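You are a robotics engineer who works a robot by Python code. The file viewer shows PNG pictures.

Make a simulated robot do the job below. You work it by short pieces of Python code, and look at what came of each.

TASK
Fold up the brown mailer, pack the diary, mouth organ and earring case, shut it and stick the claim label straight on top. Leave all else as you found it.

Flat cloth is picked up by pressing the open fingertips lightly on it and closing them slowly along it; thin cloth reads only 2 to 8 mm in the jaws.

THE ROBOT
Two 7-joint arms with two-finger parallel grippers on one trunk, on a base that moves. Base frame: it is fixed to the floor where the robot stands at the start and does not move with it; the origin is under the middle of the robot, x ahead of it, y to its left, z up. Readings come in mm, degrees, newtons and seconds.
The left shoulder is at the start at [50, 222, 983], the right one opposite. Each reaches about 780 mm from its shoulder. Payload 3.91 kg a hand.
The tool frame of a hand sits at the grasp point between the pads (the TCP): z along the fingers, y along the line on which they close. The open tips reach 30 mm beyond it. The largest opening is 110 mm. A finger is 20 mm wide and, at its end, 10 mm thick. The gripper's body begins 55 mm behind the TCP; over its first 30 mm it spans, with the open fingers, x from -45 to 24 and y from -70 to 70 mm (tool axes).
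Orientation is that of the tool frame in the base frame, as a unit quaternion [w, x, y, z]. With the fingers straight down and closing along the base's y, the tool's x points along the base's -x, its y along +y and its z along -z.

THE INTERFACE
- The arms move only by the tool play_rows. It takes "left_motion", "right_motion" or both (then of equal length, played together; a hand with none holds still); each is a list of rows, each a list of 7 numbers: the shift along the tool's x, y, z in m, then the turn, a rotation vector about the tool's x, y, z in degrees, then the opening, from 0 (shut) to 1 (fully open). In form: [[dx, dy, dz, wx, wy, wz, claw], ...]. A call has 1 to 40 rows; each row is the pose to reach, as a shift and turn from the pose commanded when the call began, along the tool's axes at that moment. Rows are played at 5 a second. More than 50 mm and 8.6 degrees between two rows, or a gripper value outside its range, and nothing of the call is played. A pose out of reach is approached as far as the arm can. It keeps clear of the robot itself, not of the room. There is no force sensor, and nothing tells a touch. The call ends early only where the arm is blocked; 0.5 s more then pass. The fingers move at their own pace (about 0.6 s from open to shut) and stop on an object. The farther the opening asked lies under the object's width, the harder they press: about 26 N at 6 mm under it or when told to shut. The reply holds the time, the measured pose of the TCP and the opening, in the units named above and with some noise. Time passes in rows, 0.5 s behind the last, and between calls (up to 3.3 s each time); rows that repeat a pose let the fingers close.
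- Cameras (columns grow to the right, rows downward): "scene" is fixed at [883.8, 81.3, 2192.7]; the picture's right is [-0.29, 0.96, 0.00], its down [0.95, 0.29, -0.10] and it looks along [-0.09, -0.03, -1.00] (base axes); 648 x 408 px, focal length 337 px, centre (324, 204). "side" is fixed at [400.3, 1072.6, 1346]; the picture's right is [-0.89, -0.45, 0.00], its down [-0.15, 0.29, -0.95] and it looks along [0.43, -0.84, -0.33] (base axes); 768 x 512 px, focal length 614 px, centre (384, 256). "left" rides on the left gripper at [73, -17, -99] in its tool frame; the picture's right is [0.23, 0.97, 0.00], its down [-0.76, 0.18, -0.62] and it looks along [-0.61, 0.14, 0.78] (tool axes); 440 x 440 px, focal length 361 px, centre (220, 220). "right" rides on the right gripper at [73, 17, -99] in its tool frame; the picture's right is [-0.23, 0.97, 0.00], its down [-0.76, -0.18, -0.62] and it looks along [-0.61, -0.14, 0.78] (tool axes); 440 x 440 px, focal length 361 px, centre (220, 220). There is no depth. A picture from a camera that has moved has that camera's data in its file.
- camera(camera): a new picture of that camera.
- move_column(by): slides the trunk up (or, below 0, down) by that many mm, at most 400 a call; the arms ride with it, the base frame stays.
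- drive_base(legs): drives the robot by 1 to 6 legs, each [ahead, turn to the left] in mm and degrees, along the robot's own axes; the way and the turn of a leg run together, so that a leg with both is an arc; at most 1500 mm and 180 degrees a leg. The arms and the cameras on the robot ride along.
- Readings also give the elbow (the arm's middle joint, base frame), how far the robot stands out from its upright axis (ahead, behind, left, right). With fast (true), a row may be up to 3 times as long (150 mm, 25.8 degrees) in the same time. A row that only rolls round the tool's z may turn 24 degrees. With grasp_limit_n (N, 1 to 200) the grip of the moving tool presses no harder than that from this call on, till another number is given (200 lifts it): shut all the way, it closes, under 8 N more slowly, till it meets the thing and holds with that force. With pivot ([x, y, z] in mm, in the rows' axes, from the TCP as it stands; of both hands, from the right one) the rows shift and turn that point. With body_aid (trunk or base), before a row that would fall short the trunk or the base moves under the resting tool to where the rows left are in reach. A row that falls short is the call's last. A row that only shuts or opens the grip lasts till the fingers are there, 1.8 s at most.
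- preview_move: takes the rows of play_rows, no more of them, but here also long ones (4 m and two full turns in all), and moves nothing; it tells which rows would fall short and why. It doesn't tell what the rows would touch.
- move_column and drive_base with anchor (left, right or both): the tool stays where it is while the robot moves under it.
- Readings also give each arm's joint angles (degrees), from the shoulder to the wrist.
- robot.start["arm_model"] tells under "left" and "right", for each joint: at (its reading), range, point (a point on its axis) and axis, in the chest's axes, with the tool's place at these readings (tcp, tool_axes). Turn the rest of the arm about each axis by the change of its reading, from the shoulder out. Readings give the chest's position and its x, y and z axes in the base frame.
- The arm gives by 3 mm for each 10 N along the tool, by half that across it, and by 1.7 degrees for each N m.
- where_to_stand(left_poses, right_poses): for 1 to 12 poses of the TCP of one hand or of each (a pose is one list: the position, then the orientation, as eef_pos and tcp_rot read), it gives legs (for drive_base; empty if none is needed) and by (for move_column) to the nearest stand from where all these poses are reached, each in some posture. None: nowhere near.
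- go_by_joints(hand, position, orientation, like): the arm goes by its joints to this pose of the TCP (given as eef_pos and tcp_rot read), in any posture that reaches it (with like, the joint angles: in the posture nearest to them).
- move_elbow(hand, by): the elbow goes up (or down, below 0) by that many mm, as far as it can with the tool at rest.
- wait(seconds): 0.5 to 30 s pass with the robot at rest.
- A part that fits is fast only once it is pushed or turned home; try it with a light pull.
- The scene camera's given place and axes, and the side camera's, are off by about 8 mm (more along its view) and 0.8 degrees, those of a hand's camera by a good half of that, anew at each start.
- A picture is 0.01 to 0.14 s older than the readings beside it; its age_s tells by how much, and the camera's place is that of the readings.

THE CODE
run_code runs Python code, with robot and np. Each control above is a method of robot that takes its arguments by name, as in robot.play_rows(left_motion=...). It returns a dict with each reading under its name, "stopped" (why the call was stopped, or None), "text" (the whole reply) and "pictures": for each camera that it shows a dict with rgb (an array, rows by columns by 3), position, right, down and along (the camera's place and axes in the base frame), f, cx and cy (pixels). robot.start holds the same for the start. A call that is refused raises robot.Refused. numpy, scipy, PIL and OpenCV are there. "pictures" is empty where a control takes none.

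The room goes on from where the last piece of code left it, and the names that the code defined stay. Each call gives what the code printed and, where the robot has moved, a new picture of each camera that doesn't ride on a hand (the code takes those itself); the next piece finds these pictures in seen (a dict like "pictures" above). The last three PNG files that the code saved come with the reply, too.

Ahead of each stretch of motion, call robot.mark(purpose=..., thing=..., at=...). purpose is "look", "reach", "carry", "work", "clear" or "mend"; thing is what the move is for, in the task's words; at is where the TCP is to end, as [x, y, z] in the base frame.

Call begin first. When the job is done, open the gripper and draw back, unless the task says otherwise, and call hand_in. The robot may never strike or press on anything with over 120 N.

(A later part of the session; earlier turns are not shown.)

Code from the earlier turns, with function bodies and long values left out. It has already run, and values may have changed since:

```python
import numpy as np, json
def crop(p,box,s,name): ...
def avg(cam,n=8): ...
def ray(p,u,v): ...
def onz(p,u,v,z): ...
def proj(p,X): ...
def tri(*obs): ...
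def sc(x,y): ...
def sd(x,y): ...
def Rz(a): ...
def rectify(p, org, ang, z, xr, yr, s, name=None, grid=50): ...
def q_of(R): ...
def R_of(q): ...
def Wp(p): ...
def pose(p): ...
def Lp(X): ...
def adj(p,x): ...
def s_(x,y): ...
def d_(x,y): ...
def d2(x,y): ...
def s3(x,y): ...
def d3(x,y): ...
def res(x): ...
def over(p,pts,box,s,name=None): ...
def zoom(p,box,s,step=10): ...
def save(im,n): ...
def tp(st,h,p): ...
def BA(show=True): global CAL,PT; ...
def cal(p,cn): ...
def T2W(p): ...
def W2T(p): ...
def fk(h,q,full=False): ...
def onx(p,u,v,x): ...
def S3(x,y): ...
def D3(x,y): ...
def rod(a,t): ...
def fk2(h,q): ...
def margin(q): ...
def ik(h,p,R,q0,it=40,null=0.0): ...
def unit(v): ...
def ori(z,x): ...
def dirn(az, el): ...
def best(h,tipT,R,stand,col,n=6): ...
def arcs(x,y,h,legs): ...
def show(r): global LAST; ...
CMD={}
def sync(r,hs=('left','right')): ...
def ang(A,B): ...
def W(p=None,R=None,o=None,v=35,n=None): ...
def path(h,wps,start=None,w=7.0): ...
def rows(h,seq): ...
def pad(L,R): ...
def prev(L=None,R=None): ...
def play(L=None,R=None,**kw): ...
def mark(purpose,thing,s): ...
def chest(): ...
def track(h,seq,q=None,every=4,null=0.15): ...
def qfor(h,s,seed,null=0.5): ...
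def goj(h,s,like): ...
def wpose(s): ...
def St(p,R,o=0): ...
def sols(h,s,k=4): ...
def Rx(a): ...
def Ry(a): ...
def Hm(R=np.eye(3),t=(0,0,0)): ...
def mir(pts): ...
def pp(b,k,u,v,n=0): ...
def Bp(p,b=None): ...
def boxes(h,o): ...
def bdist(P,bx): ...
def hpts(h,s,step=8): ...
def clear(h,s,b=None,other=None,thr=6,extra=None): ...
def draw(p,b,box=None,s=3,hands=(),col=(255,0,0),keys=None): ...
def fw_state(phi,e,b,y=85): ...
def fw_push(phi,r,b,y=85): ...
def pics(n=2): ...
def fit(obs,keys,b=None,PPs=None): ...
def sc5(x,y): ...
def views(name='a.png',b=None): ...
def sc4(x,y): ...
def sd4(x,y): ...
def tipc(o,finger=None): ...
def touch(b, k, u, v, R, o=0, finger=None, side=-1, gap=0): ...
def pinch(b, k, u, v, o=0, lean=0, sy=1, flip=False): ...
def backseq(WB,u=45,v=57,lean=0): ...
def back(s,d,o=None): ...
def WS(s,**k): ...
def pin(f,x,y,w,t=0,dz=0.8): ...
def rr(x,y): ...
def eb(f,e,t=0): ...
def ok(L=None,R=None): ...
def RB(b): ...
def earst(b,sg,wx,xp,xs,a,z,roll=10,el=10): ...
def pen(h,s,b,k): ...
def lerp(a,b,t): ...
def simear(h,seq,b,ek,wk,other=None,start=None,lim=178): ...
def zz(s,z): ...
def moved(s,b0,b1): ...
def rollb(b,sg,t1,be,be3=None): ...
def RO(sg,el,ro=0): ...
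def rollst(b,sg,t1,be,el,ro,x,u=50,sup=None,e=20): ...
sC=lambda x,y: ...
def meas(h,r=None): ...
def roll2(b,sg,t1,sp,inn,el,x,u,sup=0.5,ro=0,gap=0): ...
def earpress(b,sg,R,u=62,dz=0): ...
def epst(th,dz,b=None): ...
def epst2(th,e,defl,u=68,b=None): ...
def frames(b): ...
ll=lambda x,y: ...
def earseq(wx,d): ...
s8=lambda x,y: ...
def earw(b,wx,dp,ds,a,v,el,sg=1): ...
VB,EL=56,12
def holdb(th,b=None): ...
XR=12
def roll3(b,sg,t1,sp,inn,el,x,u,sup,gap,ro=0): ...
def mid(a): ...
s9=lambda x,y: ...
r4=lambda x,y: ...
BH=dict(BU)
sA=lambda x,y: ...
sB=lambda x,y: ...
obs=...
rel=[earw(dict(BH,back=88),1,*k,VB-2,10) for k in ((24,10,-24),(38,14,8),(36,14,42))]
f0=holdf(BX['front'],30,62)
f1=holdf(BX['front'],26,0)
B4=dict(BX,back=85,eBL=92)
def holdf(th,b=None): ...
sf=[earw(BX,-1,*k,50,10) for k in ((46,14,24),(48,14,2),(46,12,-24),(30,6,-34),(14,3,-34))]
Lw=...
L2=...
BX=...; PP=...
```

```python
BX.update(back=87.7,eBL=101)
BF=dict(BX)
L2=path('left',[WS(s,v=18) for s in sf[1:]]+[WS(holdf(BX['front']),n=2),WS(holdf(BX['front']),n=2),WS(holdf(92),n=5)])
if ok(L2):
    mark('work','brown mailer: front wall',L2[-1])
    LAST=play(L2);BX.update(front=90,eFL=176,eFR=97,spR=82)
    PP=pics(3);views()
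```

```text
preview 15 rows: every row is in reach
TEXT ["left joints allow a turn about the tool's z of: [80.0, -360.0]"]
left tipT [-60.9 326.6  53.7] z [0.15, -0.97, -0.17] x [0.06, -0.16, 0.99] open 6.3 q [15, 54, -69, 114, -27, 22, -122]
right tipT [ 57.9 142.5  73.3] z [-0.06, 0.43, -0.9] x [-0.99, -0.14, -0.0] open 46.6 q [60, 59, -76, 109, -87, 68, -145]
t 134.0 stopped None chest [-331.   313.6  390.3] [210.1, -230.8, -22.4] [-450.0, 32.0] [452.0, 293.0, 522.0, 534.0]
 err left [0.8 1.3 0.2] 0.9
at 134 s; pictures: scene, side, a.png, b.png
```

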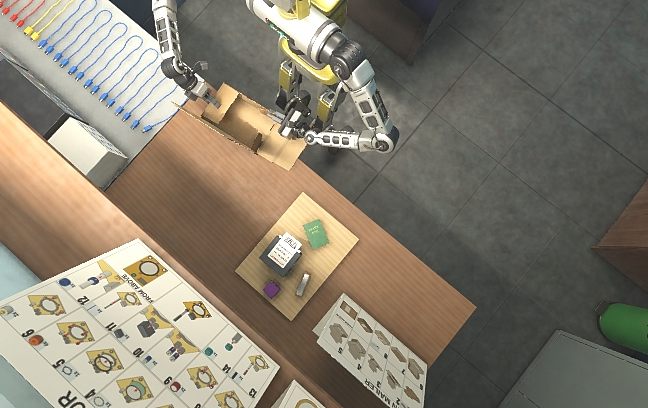

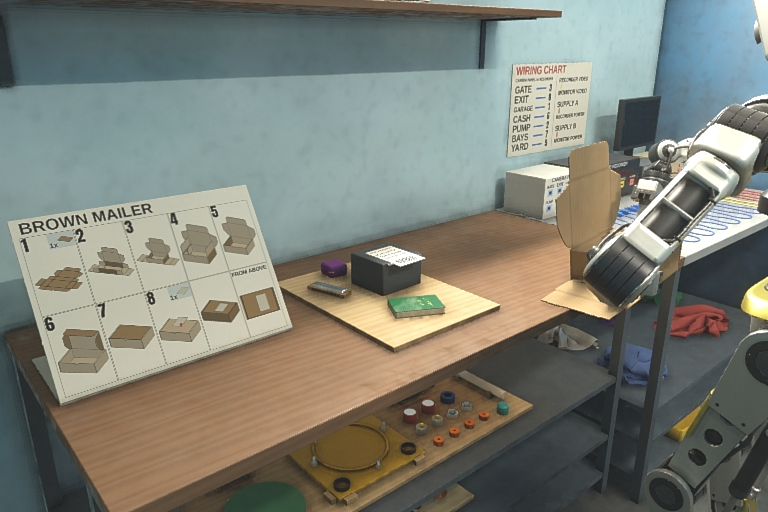

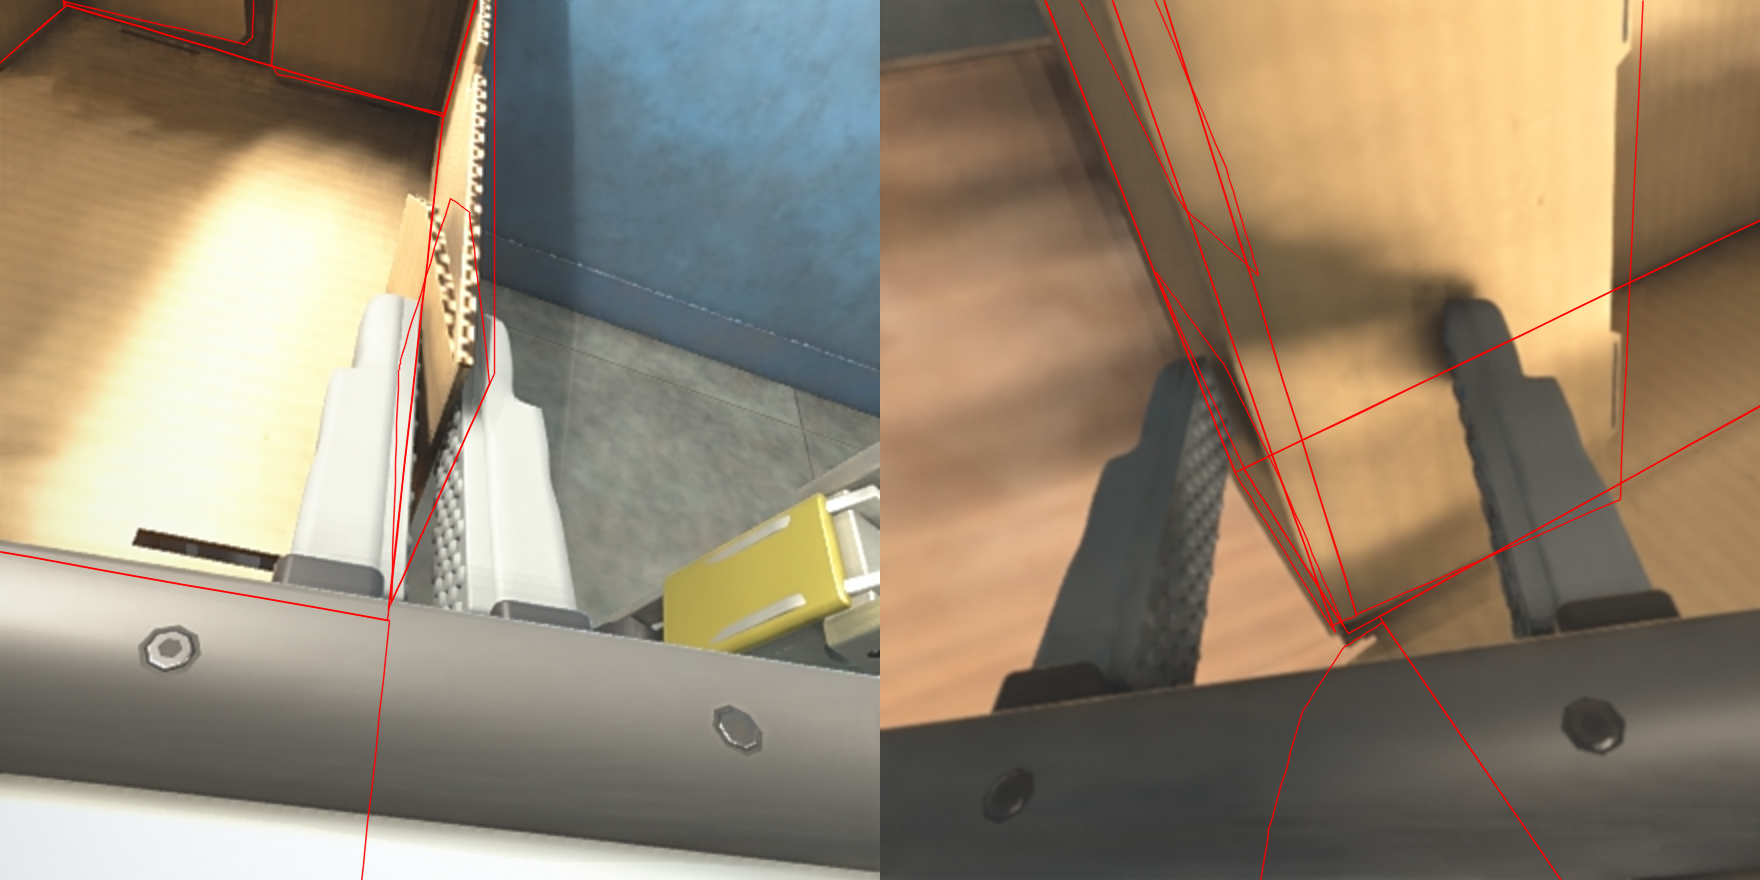

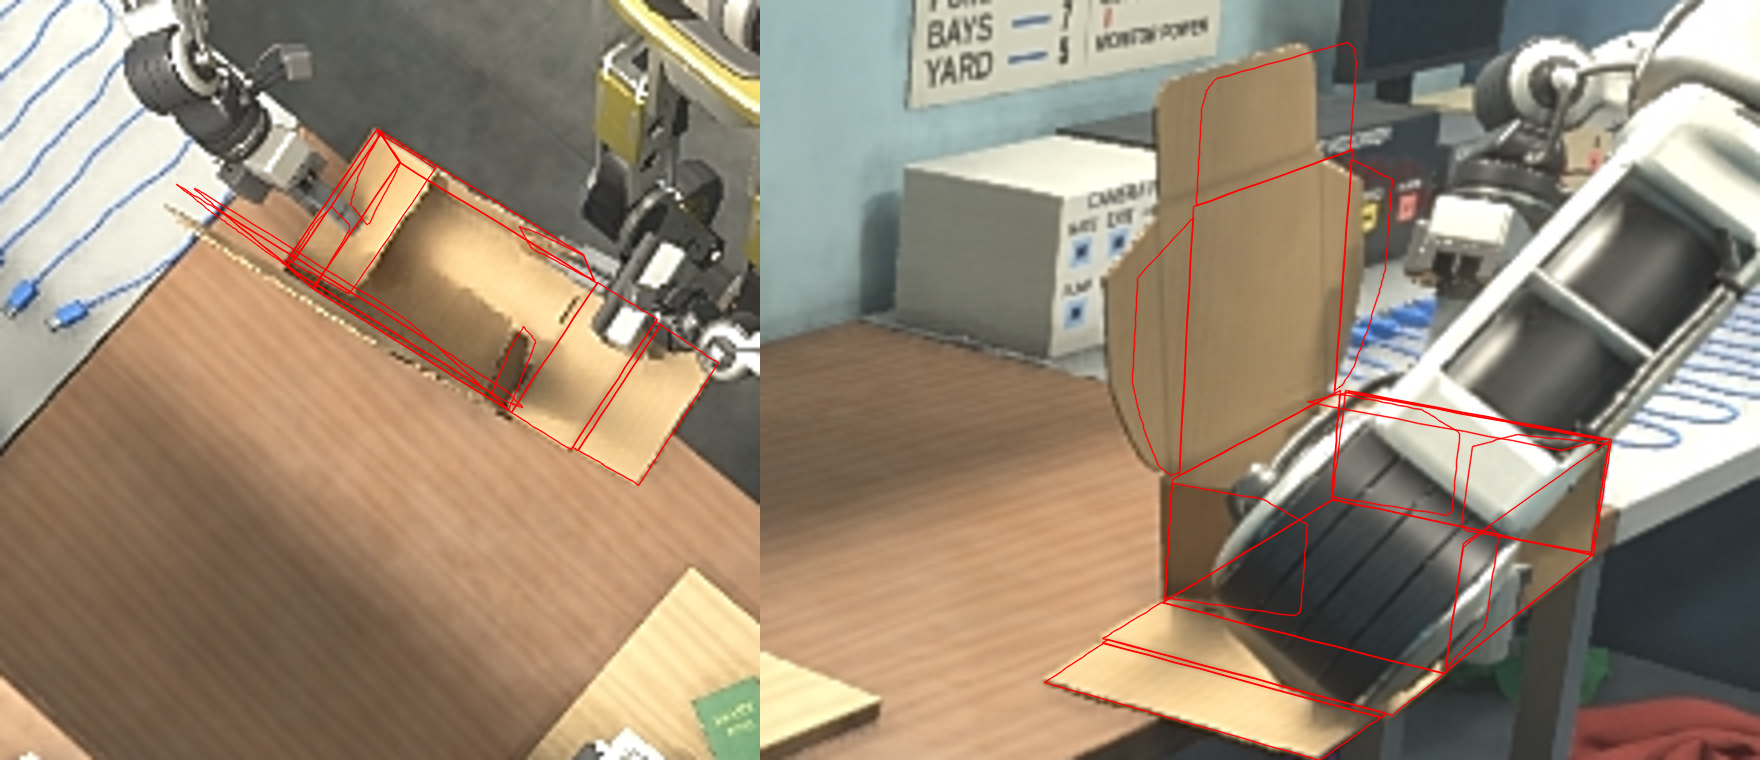

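```python
BX.update(front=91,back=83,eBR=90,spR=85)
KK=[(90,88,12,70,XR,38,1,-0.5),(90,90,30,79,XR,42,1,-0.5),(90,90,48,86,XR,46,0.5,-0.5),(90,90,64,90,XR,49,0.5,-0.5),(90,90,78,90,XR,52,0,-0.5)]
ss=[roll3(BX,-1,*k) for k in KK]
fin=St(Bp([XR,-123.25,20]),RB(BX)@RO(-1,90,0),0)
for k,s in zip(KK,ss): print(k,s['p'],s['o'],clear('right',s,rollb(BX,-1,*k[:3]),CMD['left'],thr=8))
print(fin['p'],clear('right',dict(fin,o=9),rollb(BX,-1,90,90,90),CMD['left'],thr=8))
Rw=path('right',[WS(s,n=2) for s in ss]);track('right',Rw)
if ok(None,Rw):
    mark('work','brown mailer: right inner wall',Rw[-1])
    LAST=play(None,Rw);BX=rollb(BX,-1,90,90,78)
    PP=pics(3);views()
```

```text
(90, 88, 12, 70, 12, 38, 1, -0.5) [ 56.5 144.1  64.8] 46.0 tip-/eBR:5 tip-/outR:2 tip+/inR:0
(90, 90, 30, 79, 12, 42, 1, -0.5) [ 56.5 144.   54.6] 43.5 tip-/eBR:5 tip-/outR:2 fin-/outR:7 tip-/spR:7 fin-/spR:7 tip+/inR:0
(90, 90, 48, 86, 12, 46, 0.5, -0.5) [ 56.8 141.9  44.5] 37.5 tip-/eBR:4 fin-/eBR:6 tip-/outR:1 fin-/outR:3 fin-/spR:4 tip+/inR:1
(90, 90, 64, 90, 12, 49, 0.5, -0.5) [ 57.4 137.7  35.7] 29.0 tip-/eBR:4 fin-/eBR:4 tip-/outR:1 fin-/outR:1 fin-/spR:1 tip+/inR:1 fin-/inR:8
(90, 90, 78, 90, 12, 52, 0, -0.5) [ 58.1 132.9  28.2] 18.5 fin+/eFR:6 tip-/eBR:4 fin-/eBR:4 tip-/outR:1 fin-/outR:1 fin-/spR:1 tip+/inR:1 fin+/inR:6 fin-/inR:7
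[ 58.9 127.9  23.6] tip+/eFR:7 fin+/eFR:4 tip+/eBR:5 tip-/eBR:4 fin+/eBR:5 fin-/eBR:4 tip+/outR:8 tip-/outR:1 fin+/outR:8 fin-/outR:1 fin+/spR:1 fin-/spR:1 tip+/inR:1 tip-/inR:8 fin+/inR:1 fin-/inR:8
  right 3 [  65.   52.  -83.  111. -102.   75. -131.] m 33 e 0.0
  right 7 [  69.   47.  -90.  110. -109.   80. -123.] m 34 e 0.0
  right 9 [  69.   47.  -92.  110. -110.   78. -123.] m 34 e 0.0
preview 10 rows: every row is in reach
TEXT ["right joints allow a turn about the tool's z of: [320.0, -50.0]"]
left tipT [-61.2 326.8  53.8] z [0.15, -0.97, -0.17] x [0.06, -0.16, 0.99] open 6.3 q [15, 54, -69, 114, -27, 22, -122]
right tipT [ 60.  130.9  30.1] z [0.01, 0.0, -1.0] x [-0.99, -0.15, -0.01] open 17.6 q [64, 48, -86, 110, -112, 82, -125]
t 136.4 stopped None chest [-331.   313.5  390.3] [210.1, -230.8, -22.4] [-450.0, 32.0] [437.0, 293.0, 522.0, 490.0]
 err right [ 1.8 -1.9  1.9] 0.6
at 136 s; pictures: scene, side, a.png, b.png
```

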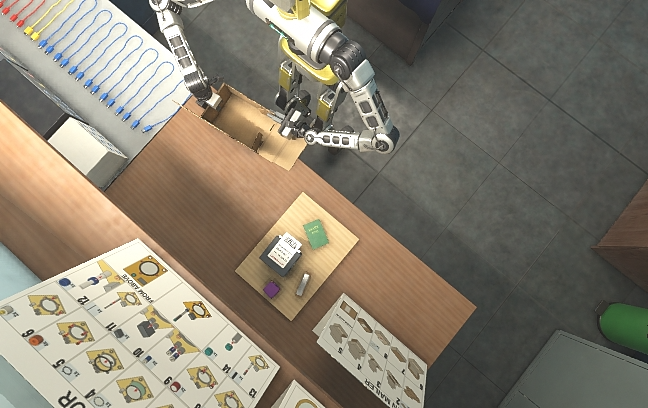

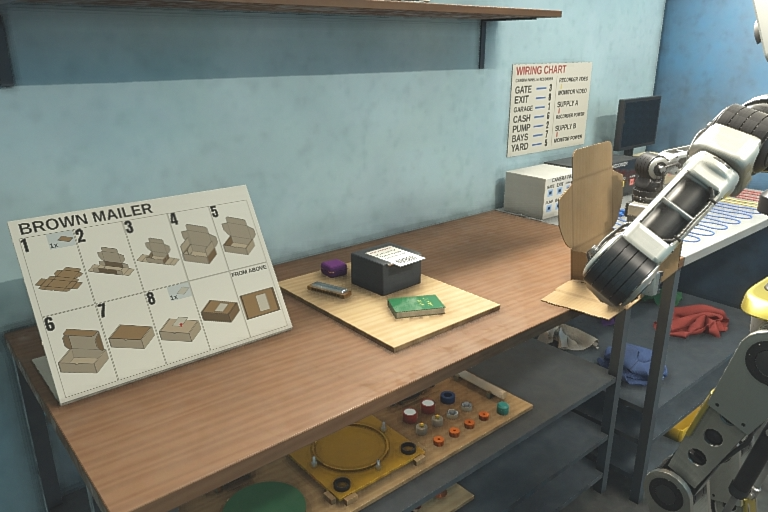

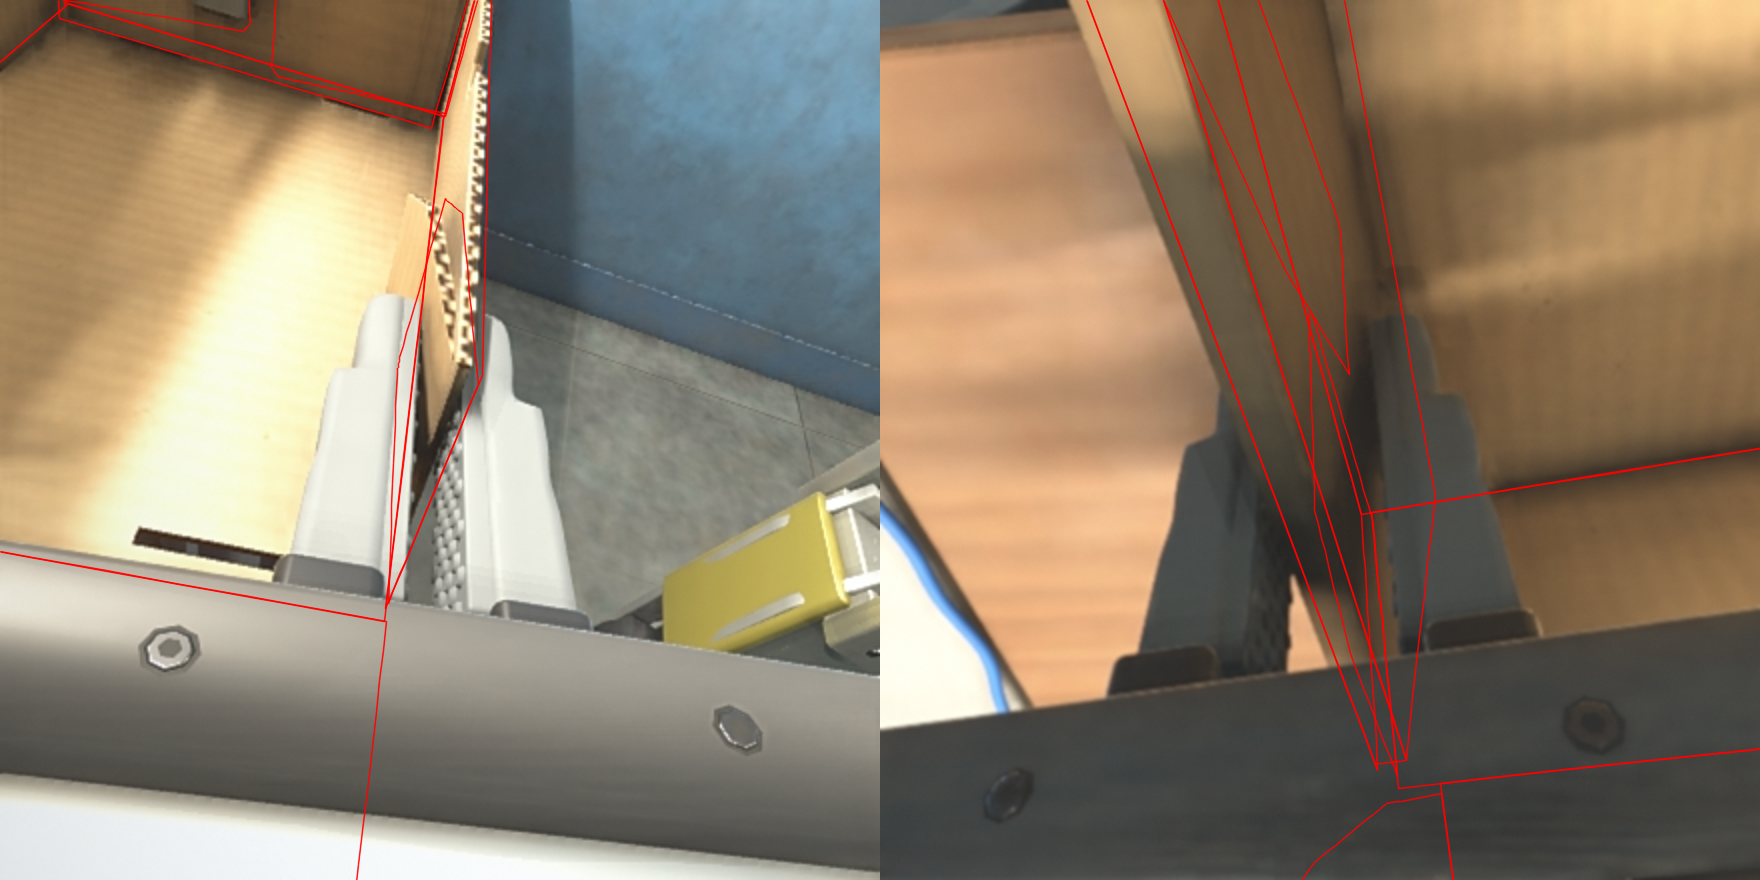

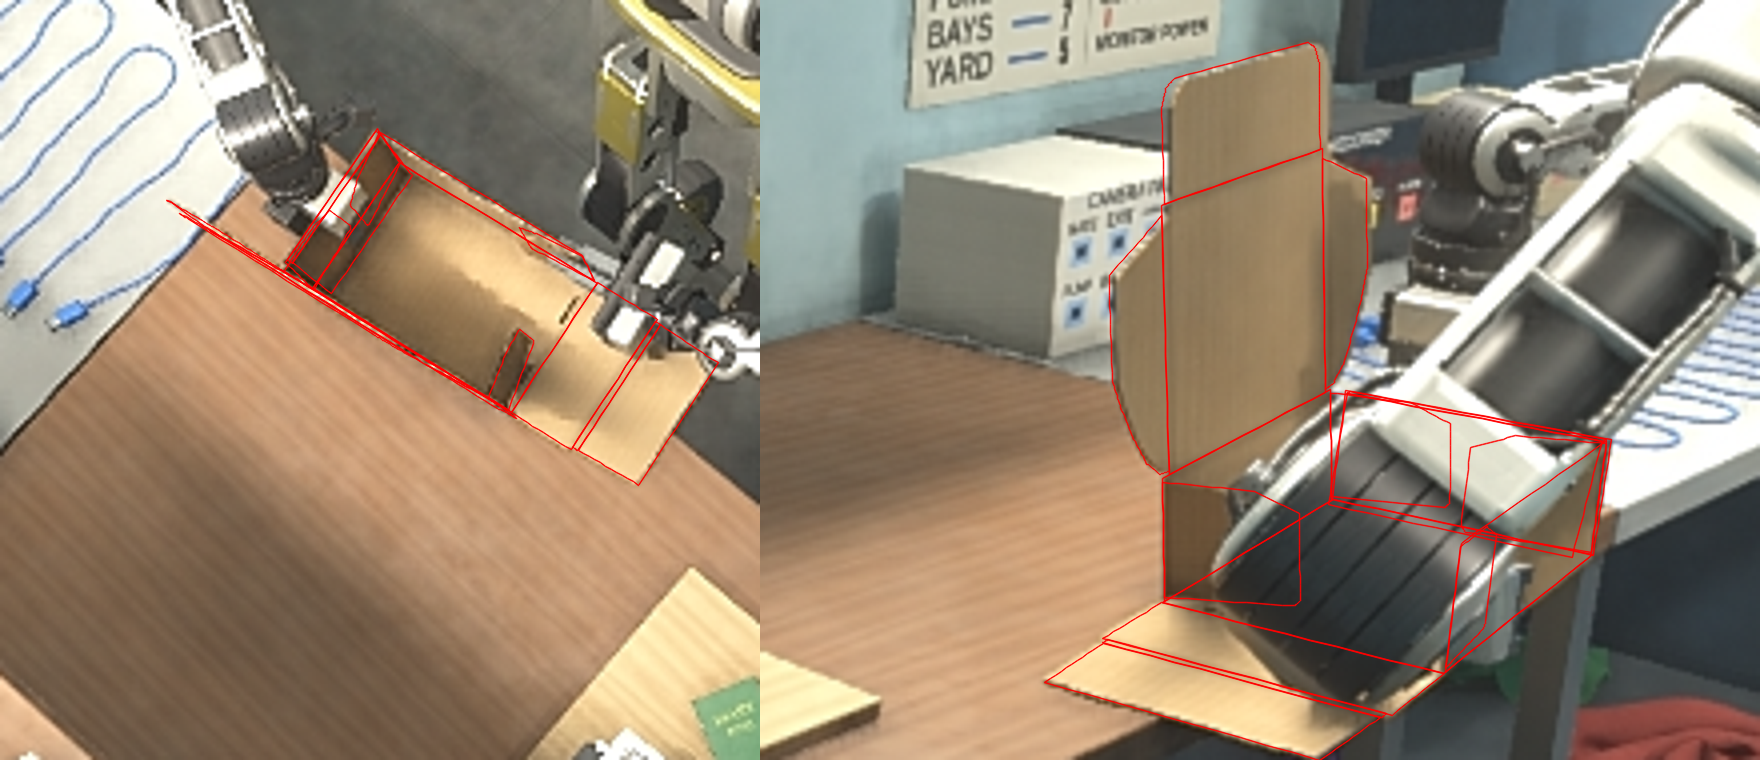

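```python
fin=St(Bp([XR,-123.0,23]),RB(BX)@RO(-1,90,0),0)
Rw=path('right',[WS(fin,n=2),WS(fin,n=2),WS(zz(fin,fin['p'][2]-5),n=2)])
if ok(None,Rw):
    mark('work','brown mailer: right tabs',Rw[-1])
    LAST=play(None,Rw);BX=rollb(BX,-1,90,90,90)
    print(LAST['text'])
    PP=pics(3);views()
```

```text
preview 6 rows: every row is in reach
TEXT ["right joints allow a turn about the tool's z of: [320.0, -50.0]"]
left tipT [-61.2 326.9  53.7] z [0.15, -0.97, -0.17] x [0.06, -0.16, 0.98] open 6.3 q [15, 54, -69, 114, -27, 22, -122]
right tipT [ 61.5 126.2  29.9] z [0.0, -0.0, -1.0] x [-0.99, -0.15, -0.0] open 8.6 q [64, 48, -86, 109, -112, 82, -126]
t 137.8 stopped None chest [-331.2  314.2  390.4] [210.1, -230.8, -22.4] [-450.0, 32.0] [438.0, 293.0, 522.0, 491.0]
 err right [ 2.7 -2.   8.3] 0.2
time_s: 137.8
left_eef_pos: [469.3, -291.4, 876.8]
left_tcp_rot: [-0.513, -0.481, 0.594, -0.389]
left_opening: 6.3
left_joint angles: [14.8, 54.5, -69.0, 113.9, -27.3, 21.5, -122.1]
left_elbow: [481.0, 151.5, 1030.6]
right_eef_pos: [498.4, -552.5, 877.9]
right_tcp_rot: [0.001, 0.124, 0.992, -0.001]
right_opening: 8.6
right_joint angles: [64.2, 47.8, -86.0, 109.3, -111.5, 81.5, -125.8]
right_elbow: [269.5, -721.3, 1115.4]
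right joints allow a turn about the tool's z of: [320.0, -50.0]
trunk travel left (down, up): [-450.0, 32.0]
robot x, y, heading: [210.1, -230.8, -22.4]
stands out: [438.0, 293.0, 522.0, 491.0]
chest position: [208.1, -228.1, 1208.4]
chest axes: [[0.9232, -0.3842, 0.0013], [0.3842, 0.9232, -0.0006], [-0.001, 0.001, 1.0]]
at 138 s; pictures: scene, side, a.png, b.png
```

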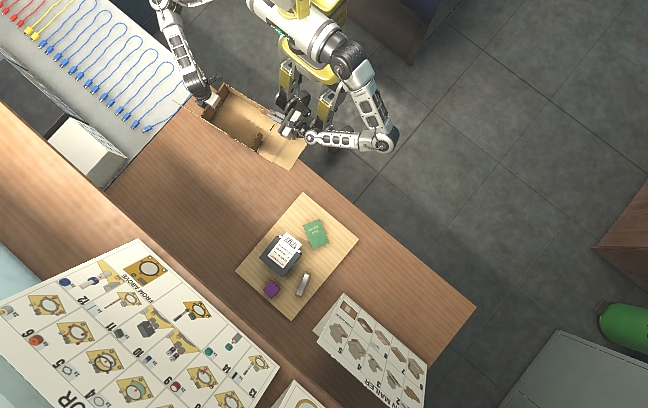

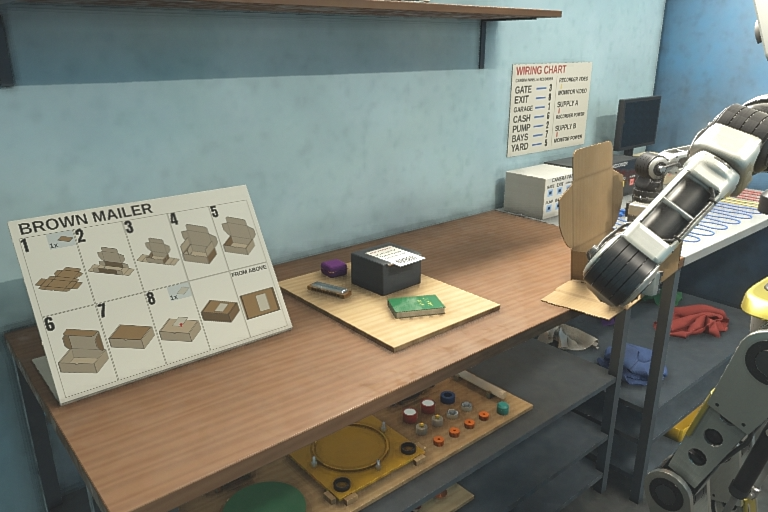

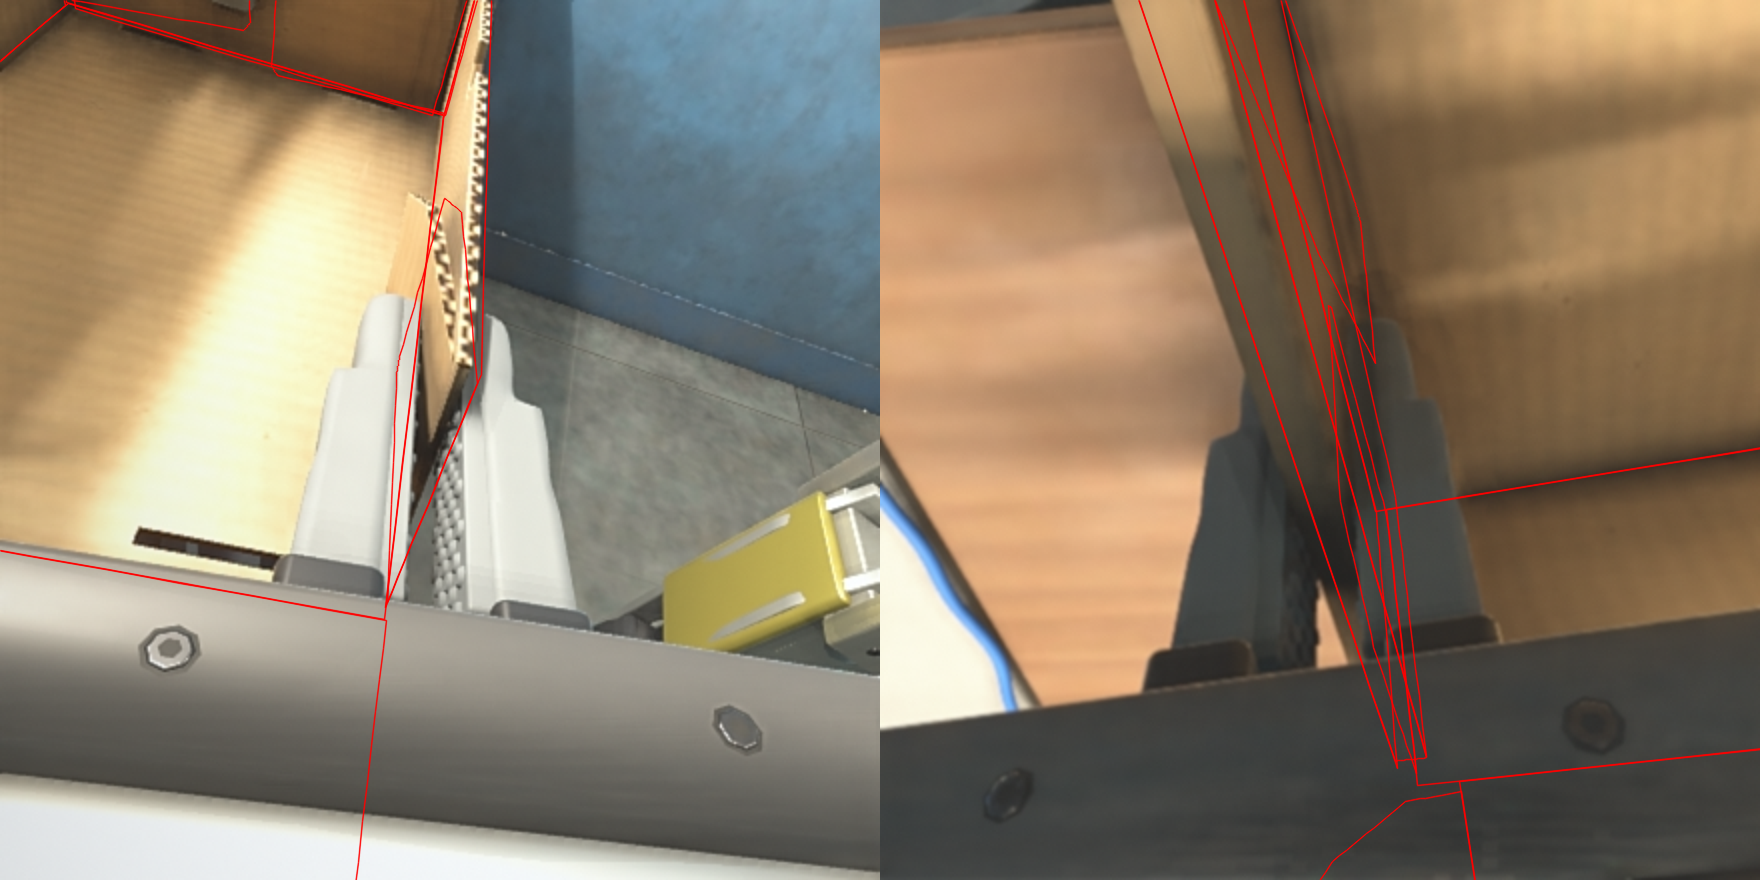

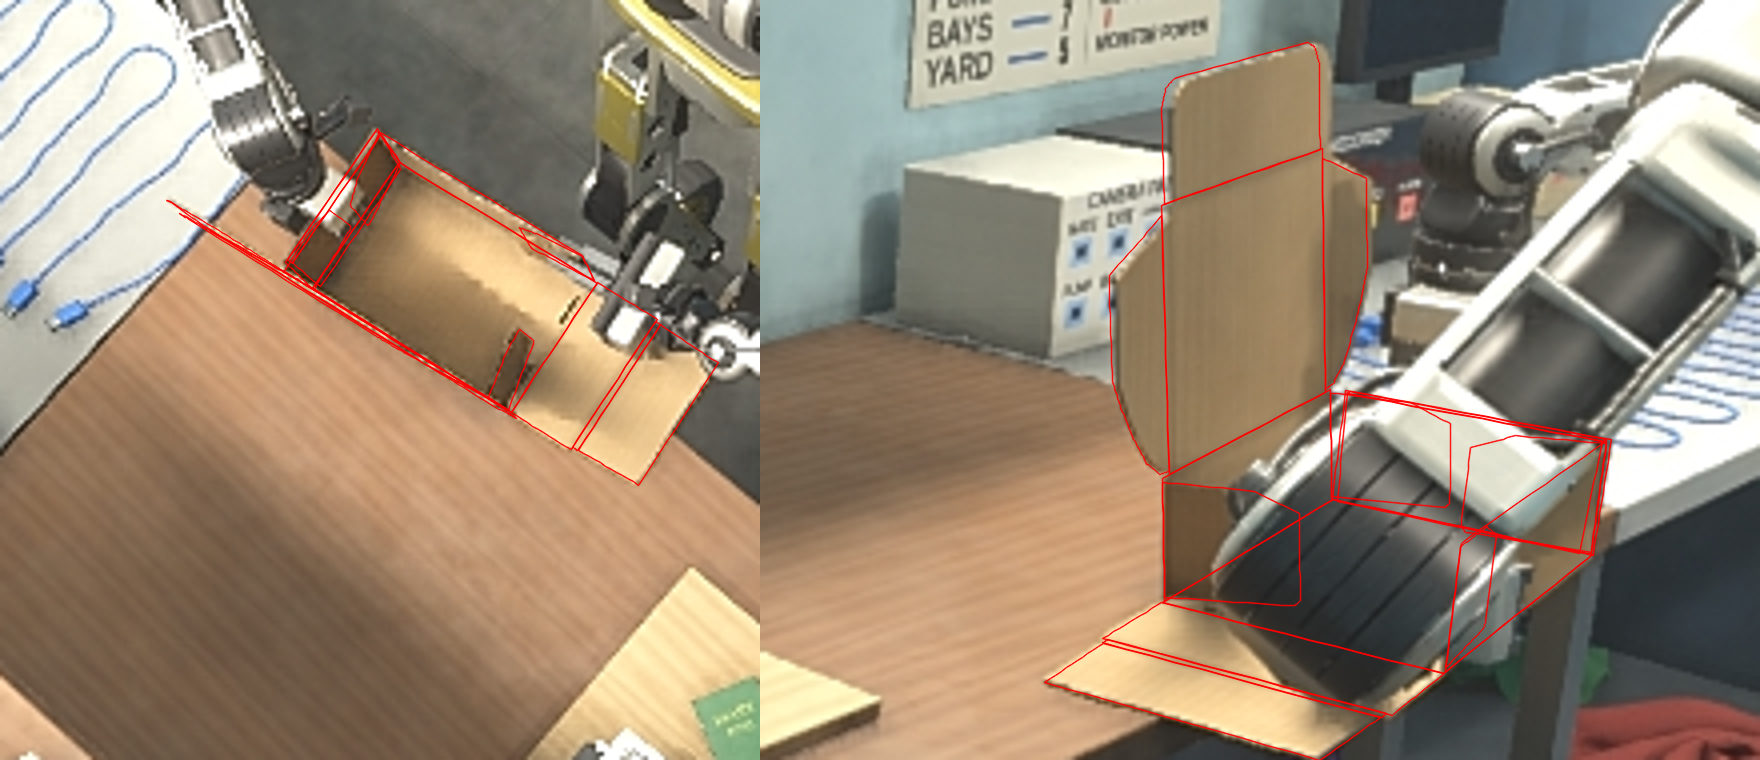

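```python
PP=pics(8)
im=draw(PP['left'],None,(20,0,240,80),8).astype(float);im=np.clip(255*(im/255)**0.6,0,255).astype(np.uint8)
im2=draw(PP['right'],None,(120,0,340,200),6).astype(float);im2=np.clip(255*(im2/255)**0.6,0,255).astype(np.uint8)
save(im,'a.png');save(im2,'b.png')
```

```text
at 138 s; pictures: a.png, b.png
```

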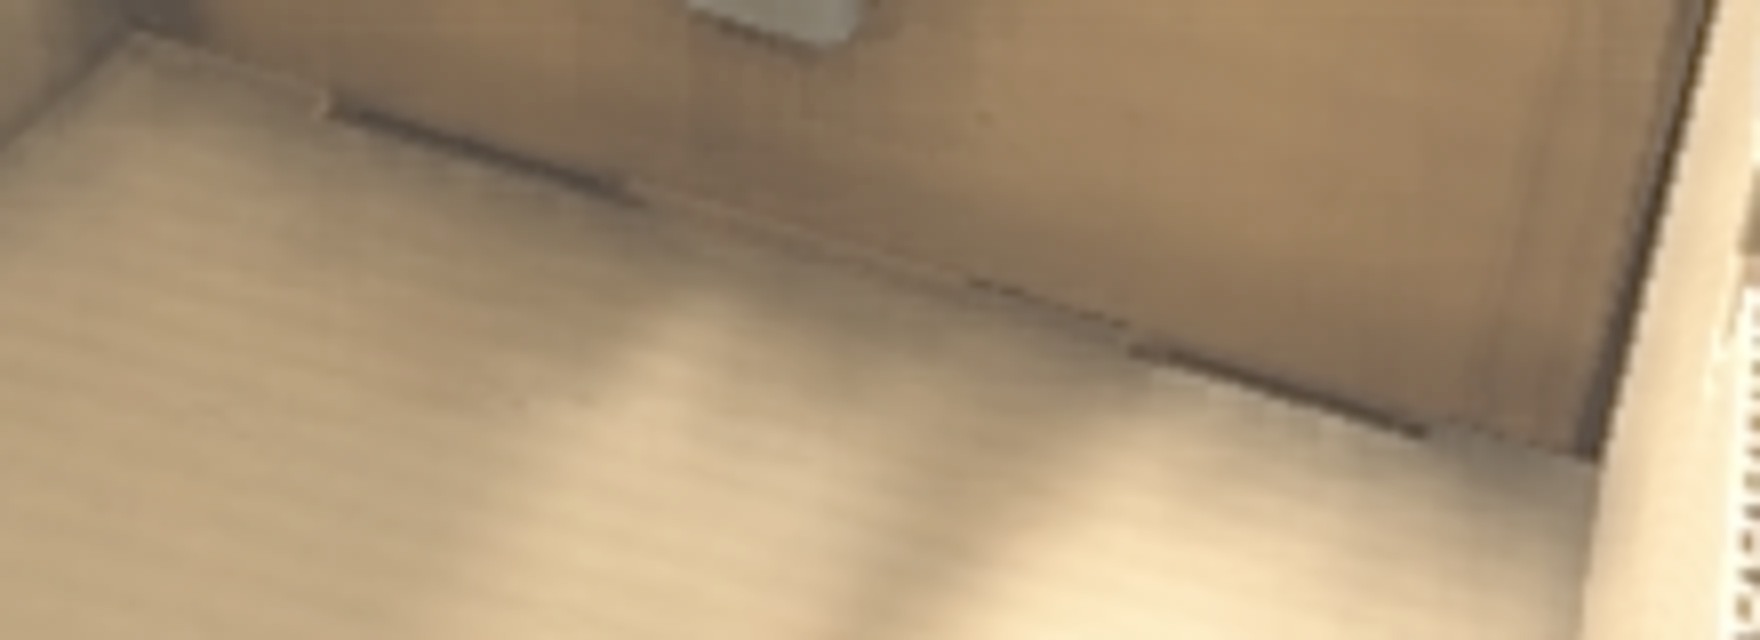

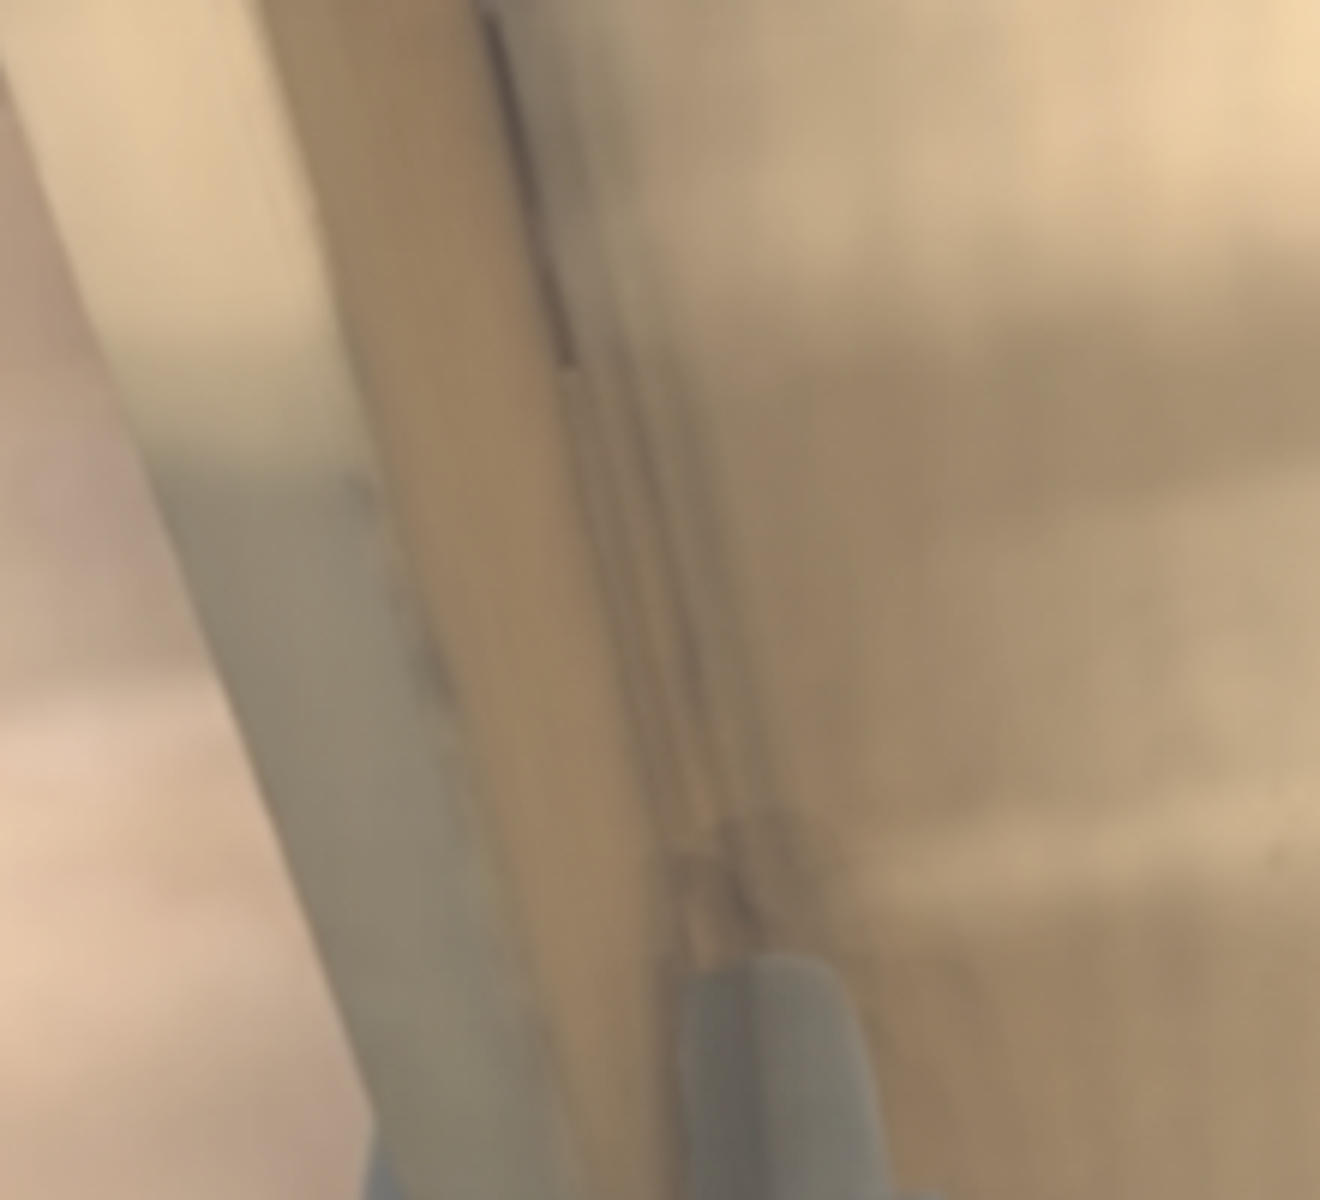

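```python
def edgest(b,sg,t1,sp,el,ro,x,e):
    S='L' if sg>0 else 'R';bb=rollb(b,sg,t1,sp,0);R=RB(b)@RO(sg,el,ro);v=-sg*x
    up=RB(b)@RO(sg,el,90)[:,0];d=9*abs(np.cos(np.radians(ro)))+10*abs(np.sin(np.radians(ro)))
    return St(pp(bb,'in'+S,73.5,v,-1.1)+e*R[:,2]-up*d,R,0)
B5=dict(BX,front=84,back=84,eFL=97,eBL=101,outL=0,spL=0,inL=0)
KE=[(-4,0,48,62,-42,14),(0,0,48,62,-42,21),(20,0,48,55,-36,23),(38,6,48,42,-22,25)]
se=[edgest(B5,1,*k) for k in KE]
KL=[(55,13,0,48,-6,52,None,0,28),(70,22,0,48,4,55,None,0,14),(88,36,0,50,10,50,8,0)]
sl=[roll3(B5,1,*k) for k in KL]
pre=St(se[0]['p']+RB(B5)@[0,24,2],se[0]['R'],0)
rel=[earw(dict(BF,front=90),-1,*k,50,10) for k in ((24,10,-24),(38,14,8),(34,12,45))]
lw=[WS(rel[0],n=2),WS(rel[1],v=25),WS(rel[2],v=35),W(Bp([-55,250,48]),lerp(rel[2],pre,0.55)['R'],10,v=45),W(Bp([-44,298,20]),lerp(rel[2],pre,0.92)['R'],0,v=35),WS(pre,v=25)]
Lw=path('left',lw,w=8)
for s in Lw[3:]: print(s['p'],round(s['o']),clear('left',s,B5,CMD['right'],thr=10))
for k,s in zip(KE,se): print(k,s['p'],clear('left',s,rollb(B5,1,max(0,k[0]),k[1],0),CMD['right'],thr=8))
for k,s in zip(KL,sl): print(k,s['p'],s['o'],clear('left',s,rollb(B5,1,*k[:3]),CMD['right'],thr=8))
L2=path('left',[WS(s,v=22) for s in se+sl],start=Lw[-1],w=6)
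KM=[(90,58,0,56,XR,44,1,0),(90,76,0,62,XR,40,1,-0.5),(90,88,0,66,XR,38,1,-1),(90,88,12,70,XR,38,1,-1),(90,90,30,79,XR,42,1,-0.5),(90,90,48,86,XR,46,0.5,-0.5),(90,90,64,90,XR,49,0.5,-0.5),(90,90,78,90,XR,52,0,-0.5)]
sm=[roll3(B5,1,*k) for k in KM]
L3=path('left',[WS(s,v=12) for s in sm],start=L2[-1],w=5)
print(len(Lw),len(L2),len(L3));track('left',Lw+L2+L3);ok(Lw+L2+L3)
```

```text
[-58.9 368.2  53.6] 52 tip+/front:10 tip+/eFL:10
[-65.2 404.7  53.6] 46 
[-64.8 430.   53.5] 37 
[-63.7 451.1  53.1] 28 
[-63.  460.4  52.8] 24 
[-62.4 469.7  52.5] 19 
[-61.  487.7  51.6] 10 
[-59.6 507.1  47. ] 7 
[-58.1 525.4  36.8] 3 
[-57.1 536.7  23.6] 0 
[-56.5 542.    3.2] 0 
[-56.1 544.3 -25.4] 0 
(-4, 0, 48, 62, -42, 14) [-52.7 520.6 -27.4] tip-/inL:7 fin-/inL:4
(0, 0, 48, 62, -42, 21) [-52.1 516.4 -21.8] tip+/inL:5 tip-/inL:0 fin+/inL:6 fin-/inL:5
(20, 0, 48, 55, -36, 23) [-44.7 507.3  29.6] tip+/inL:6 tip-/inL:1 fin+/inL:5 fin-/inL:3
(38, 6, 48, 42, -22, 25) [-26.5 479.6  77. ] tip+/inL:8 tip-/inL:1 fin+/inL:6 fin-/inL:2
(55, 13, 0, 48, -6, 52, None, 0, 28) [ -7.1 446.5 113.9] 0 tip+/inL:7 tip-/inL:-0
(70, 22, 0, 48, 4, 55, None, 0, 14) [  9.9 404.2 133.4] 0 tip+/inL:6 tip-/inL:-0
(88, 36, 0, 50, 10, 50, 8, 0) [ 21.9 368.4 108.7] 48.5 tip-/inL:0
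15 17 12
  left 3 [  10.   60.  -62.  113.  -25.   29. -125.] m 31 e 0.0
  left 7 [   8.   76.  -57.  115.  -29.   36. -126.] m 29 e 0.0
  left 11 [  15.   85.  -59.  120.  -55.   33. -114.] m 24 e 0.0
  left 15 [  16.   76.  -64.  114.  -76.   30. -104.] m 30 e 0.0
  left 19 [ 21.  81. -61. 123. -80.  34. -99.] m 21 e 0.0
  left 23 [ 30.  77. -57. 129. -87.  44. -98.] m 15 e 0.0
  left 27 [  39.   65.  -55.  130.  -94.   54. -101.] m 14 e 0.0
  left 31 [  44.   52.  -62.  125. -105.   58. -110.] m 19 e 0.0
  left 35 [  50.   42.  -70.  121. -114.   69. -101.] m 23 e 0.0
  left 39 [  59.   32.  -80.  114. -116.   83.  -93.] m 30 e 0.0
  left 43 [  66.   26.  -91.  108. -114.   86.  -89.] m 29 e 0.0
preview 44 rows: every row is in reach
at 138 s; pictures: scene, side
```

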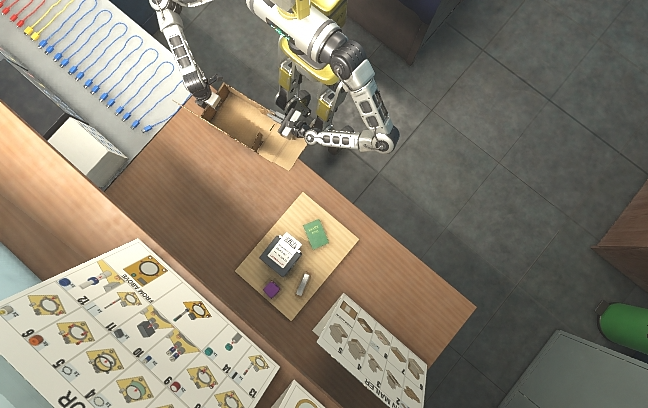

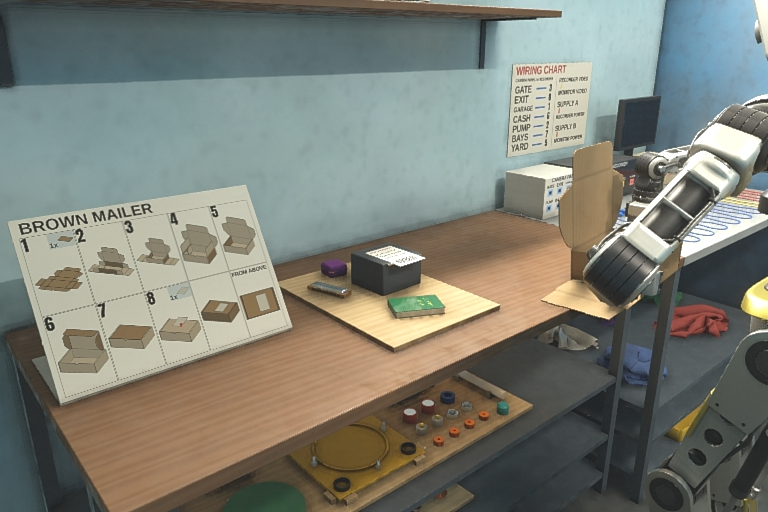

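```python
Rw=path('right',[WS(zz(CMD['right'],CMD['right']['p'][2]+3.5),n=2)])
if ok(Lw,Rw):
    mark('reach','brown mailer: left side wall',Lw[-1])
    LAST=play(Lw,Rw);BX=B5
    PP=pics(3);views()
```

```text
preview 15 rows: every row is in reach
TEXT ["left joints allow a turn about the tool's z of: [60.0, -290.0]", "right joints allow a turn about the tool's z of: [320.0, -50.0]"]
left tipT [-56.7 544.8 -27. ] z [0.1, -0.67, -0.74] x [-0.37, -0.71, 0.6] open 0.1 q [14, 79, -63, 112, -66, 31, -114]
right tipT [ 61.5 126.2  29.9] z [0.0, 0.0, -1.0] x [-0.99, -0.14, -0.0] open 8.6 q [64, 48, -86, 110, -112, 82, -126]
t 141.3 stopped None chest [-330.7  314.   390.2] [210.1, -230.8, -22.4] [-450.0, 32.0] [438.0, 293.0, 576.0, 491.0]
 err left [-0.5  0.5 -1.6] 0.5
 err right [ 2.7 -1.9  4.8] 0.1
at 141 s; pictures: scene, side, a.png, b.png
```

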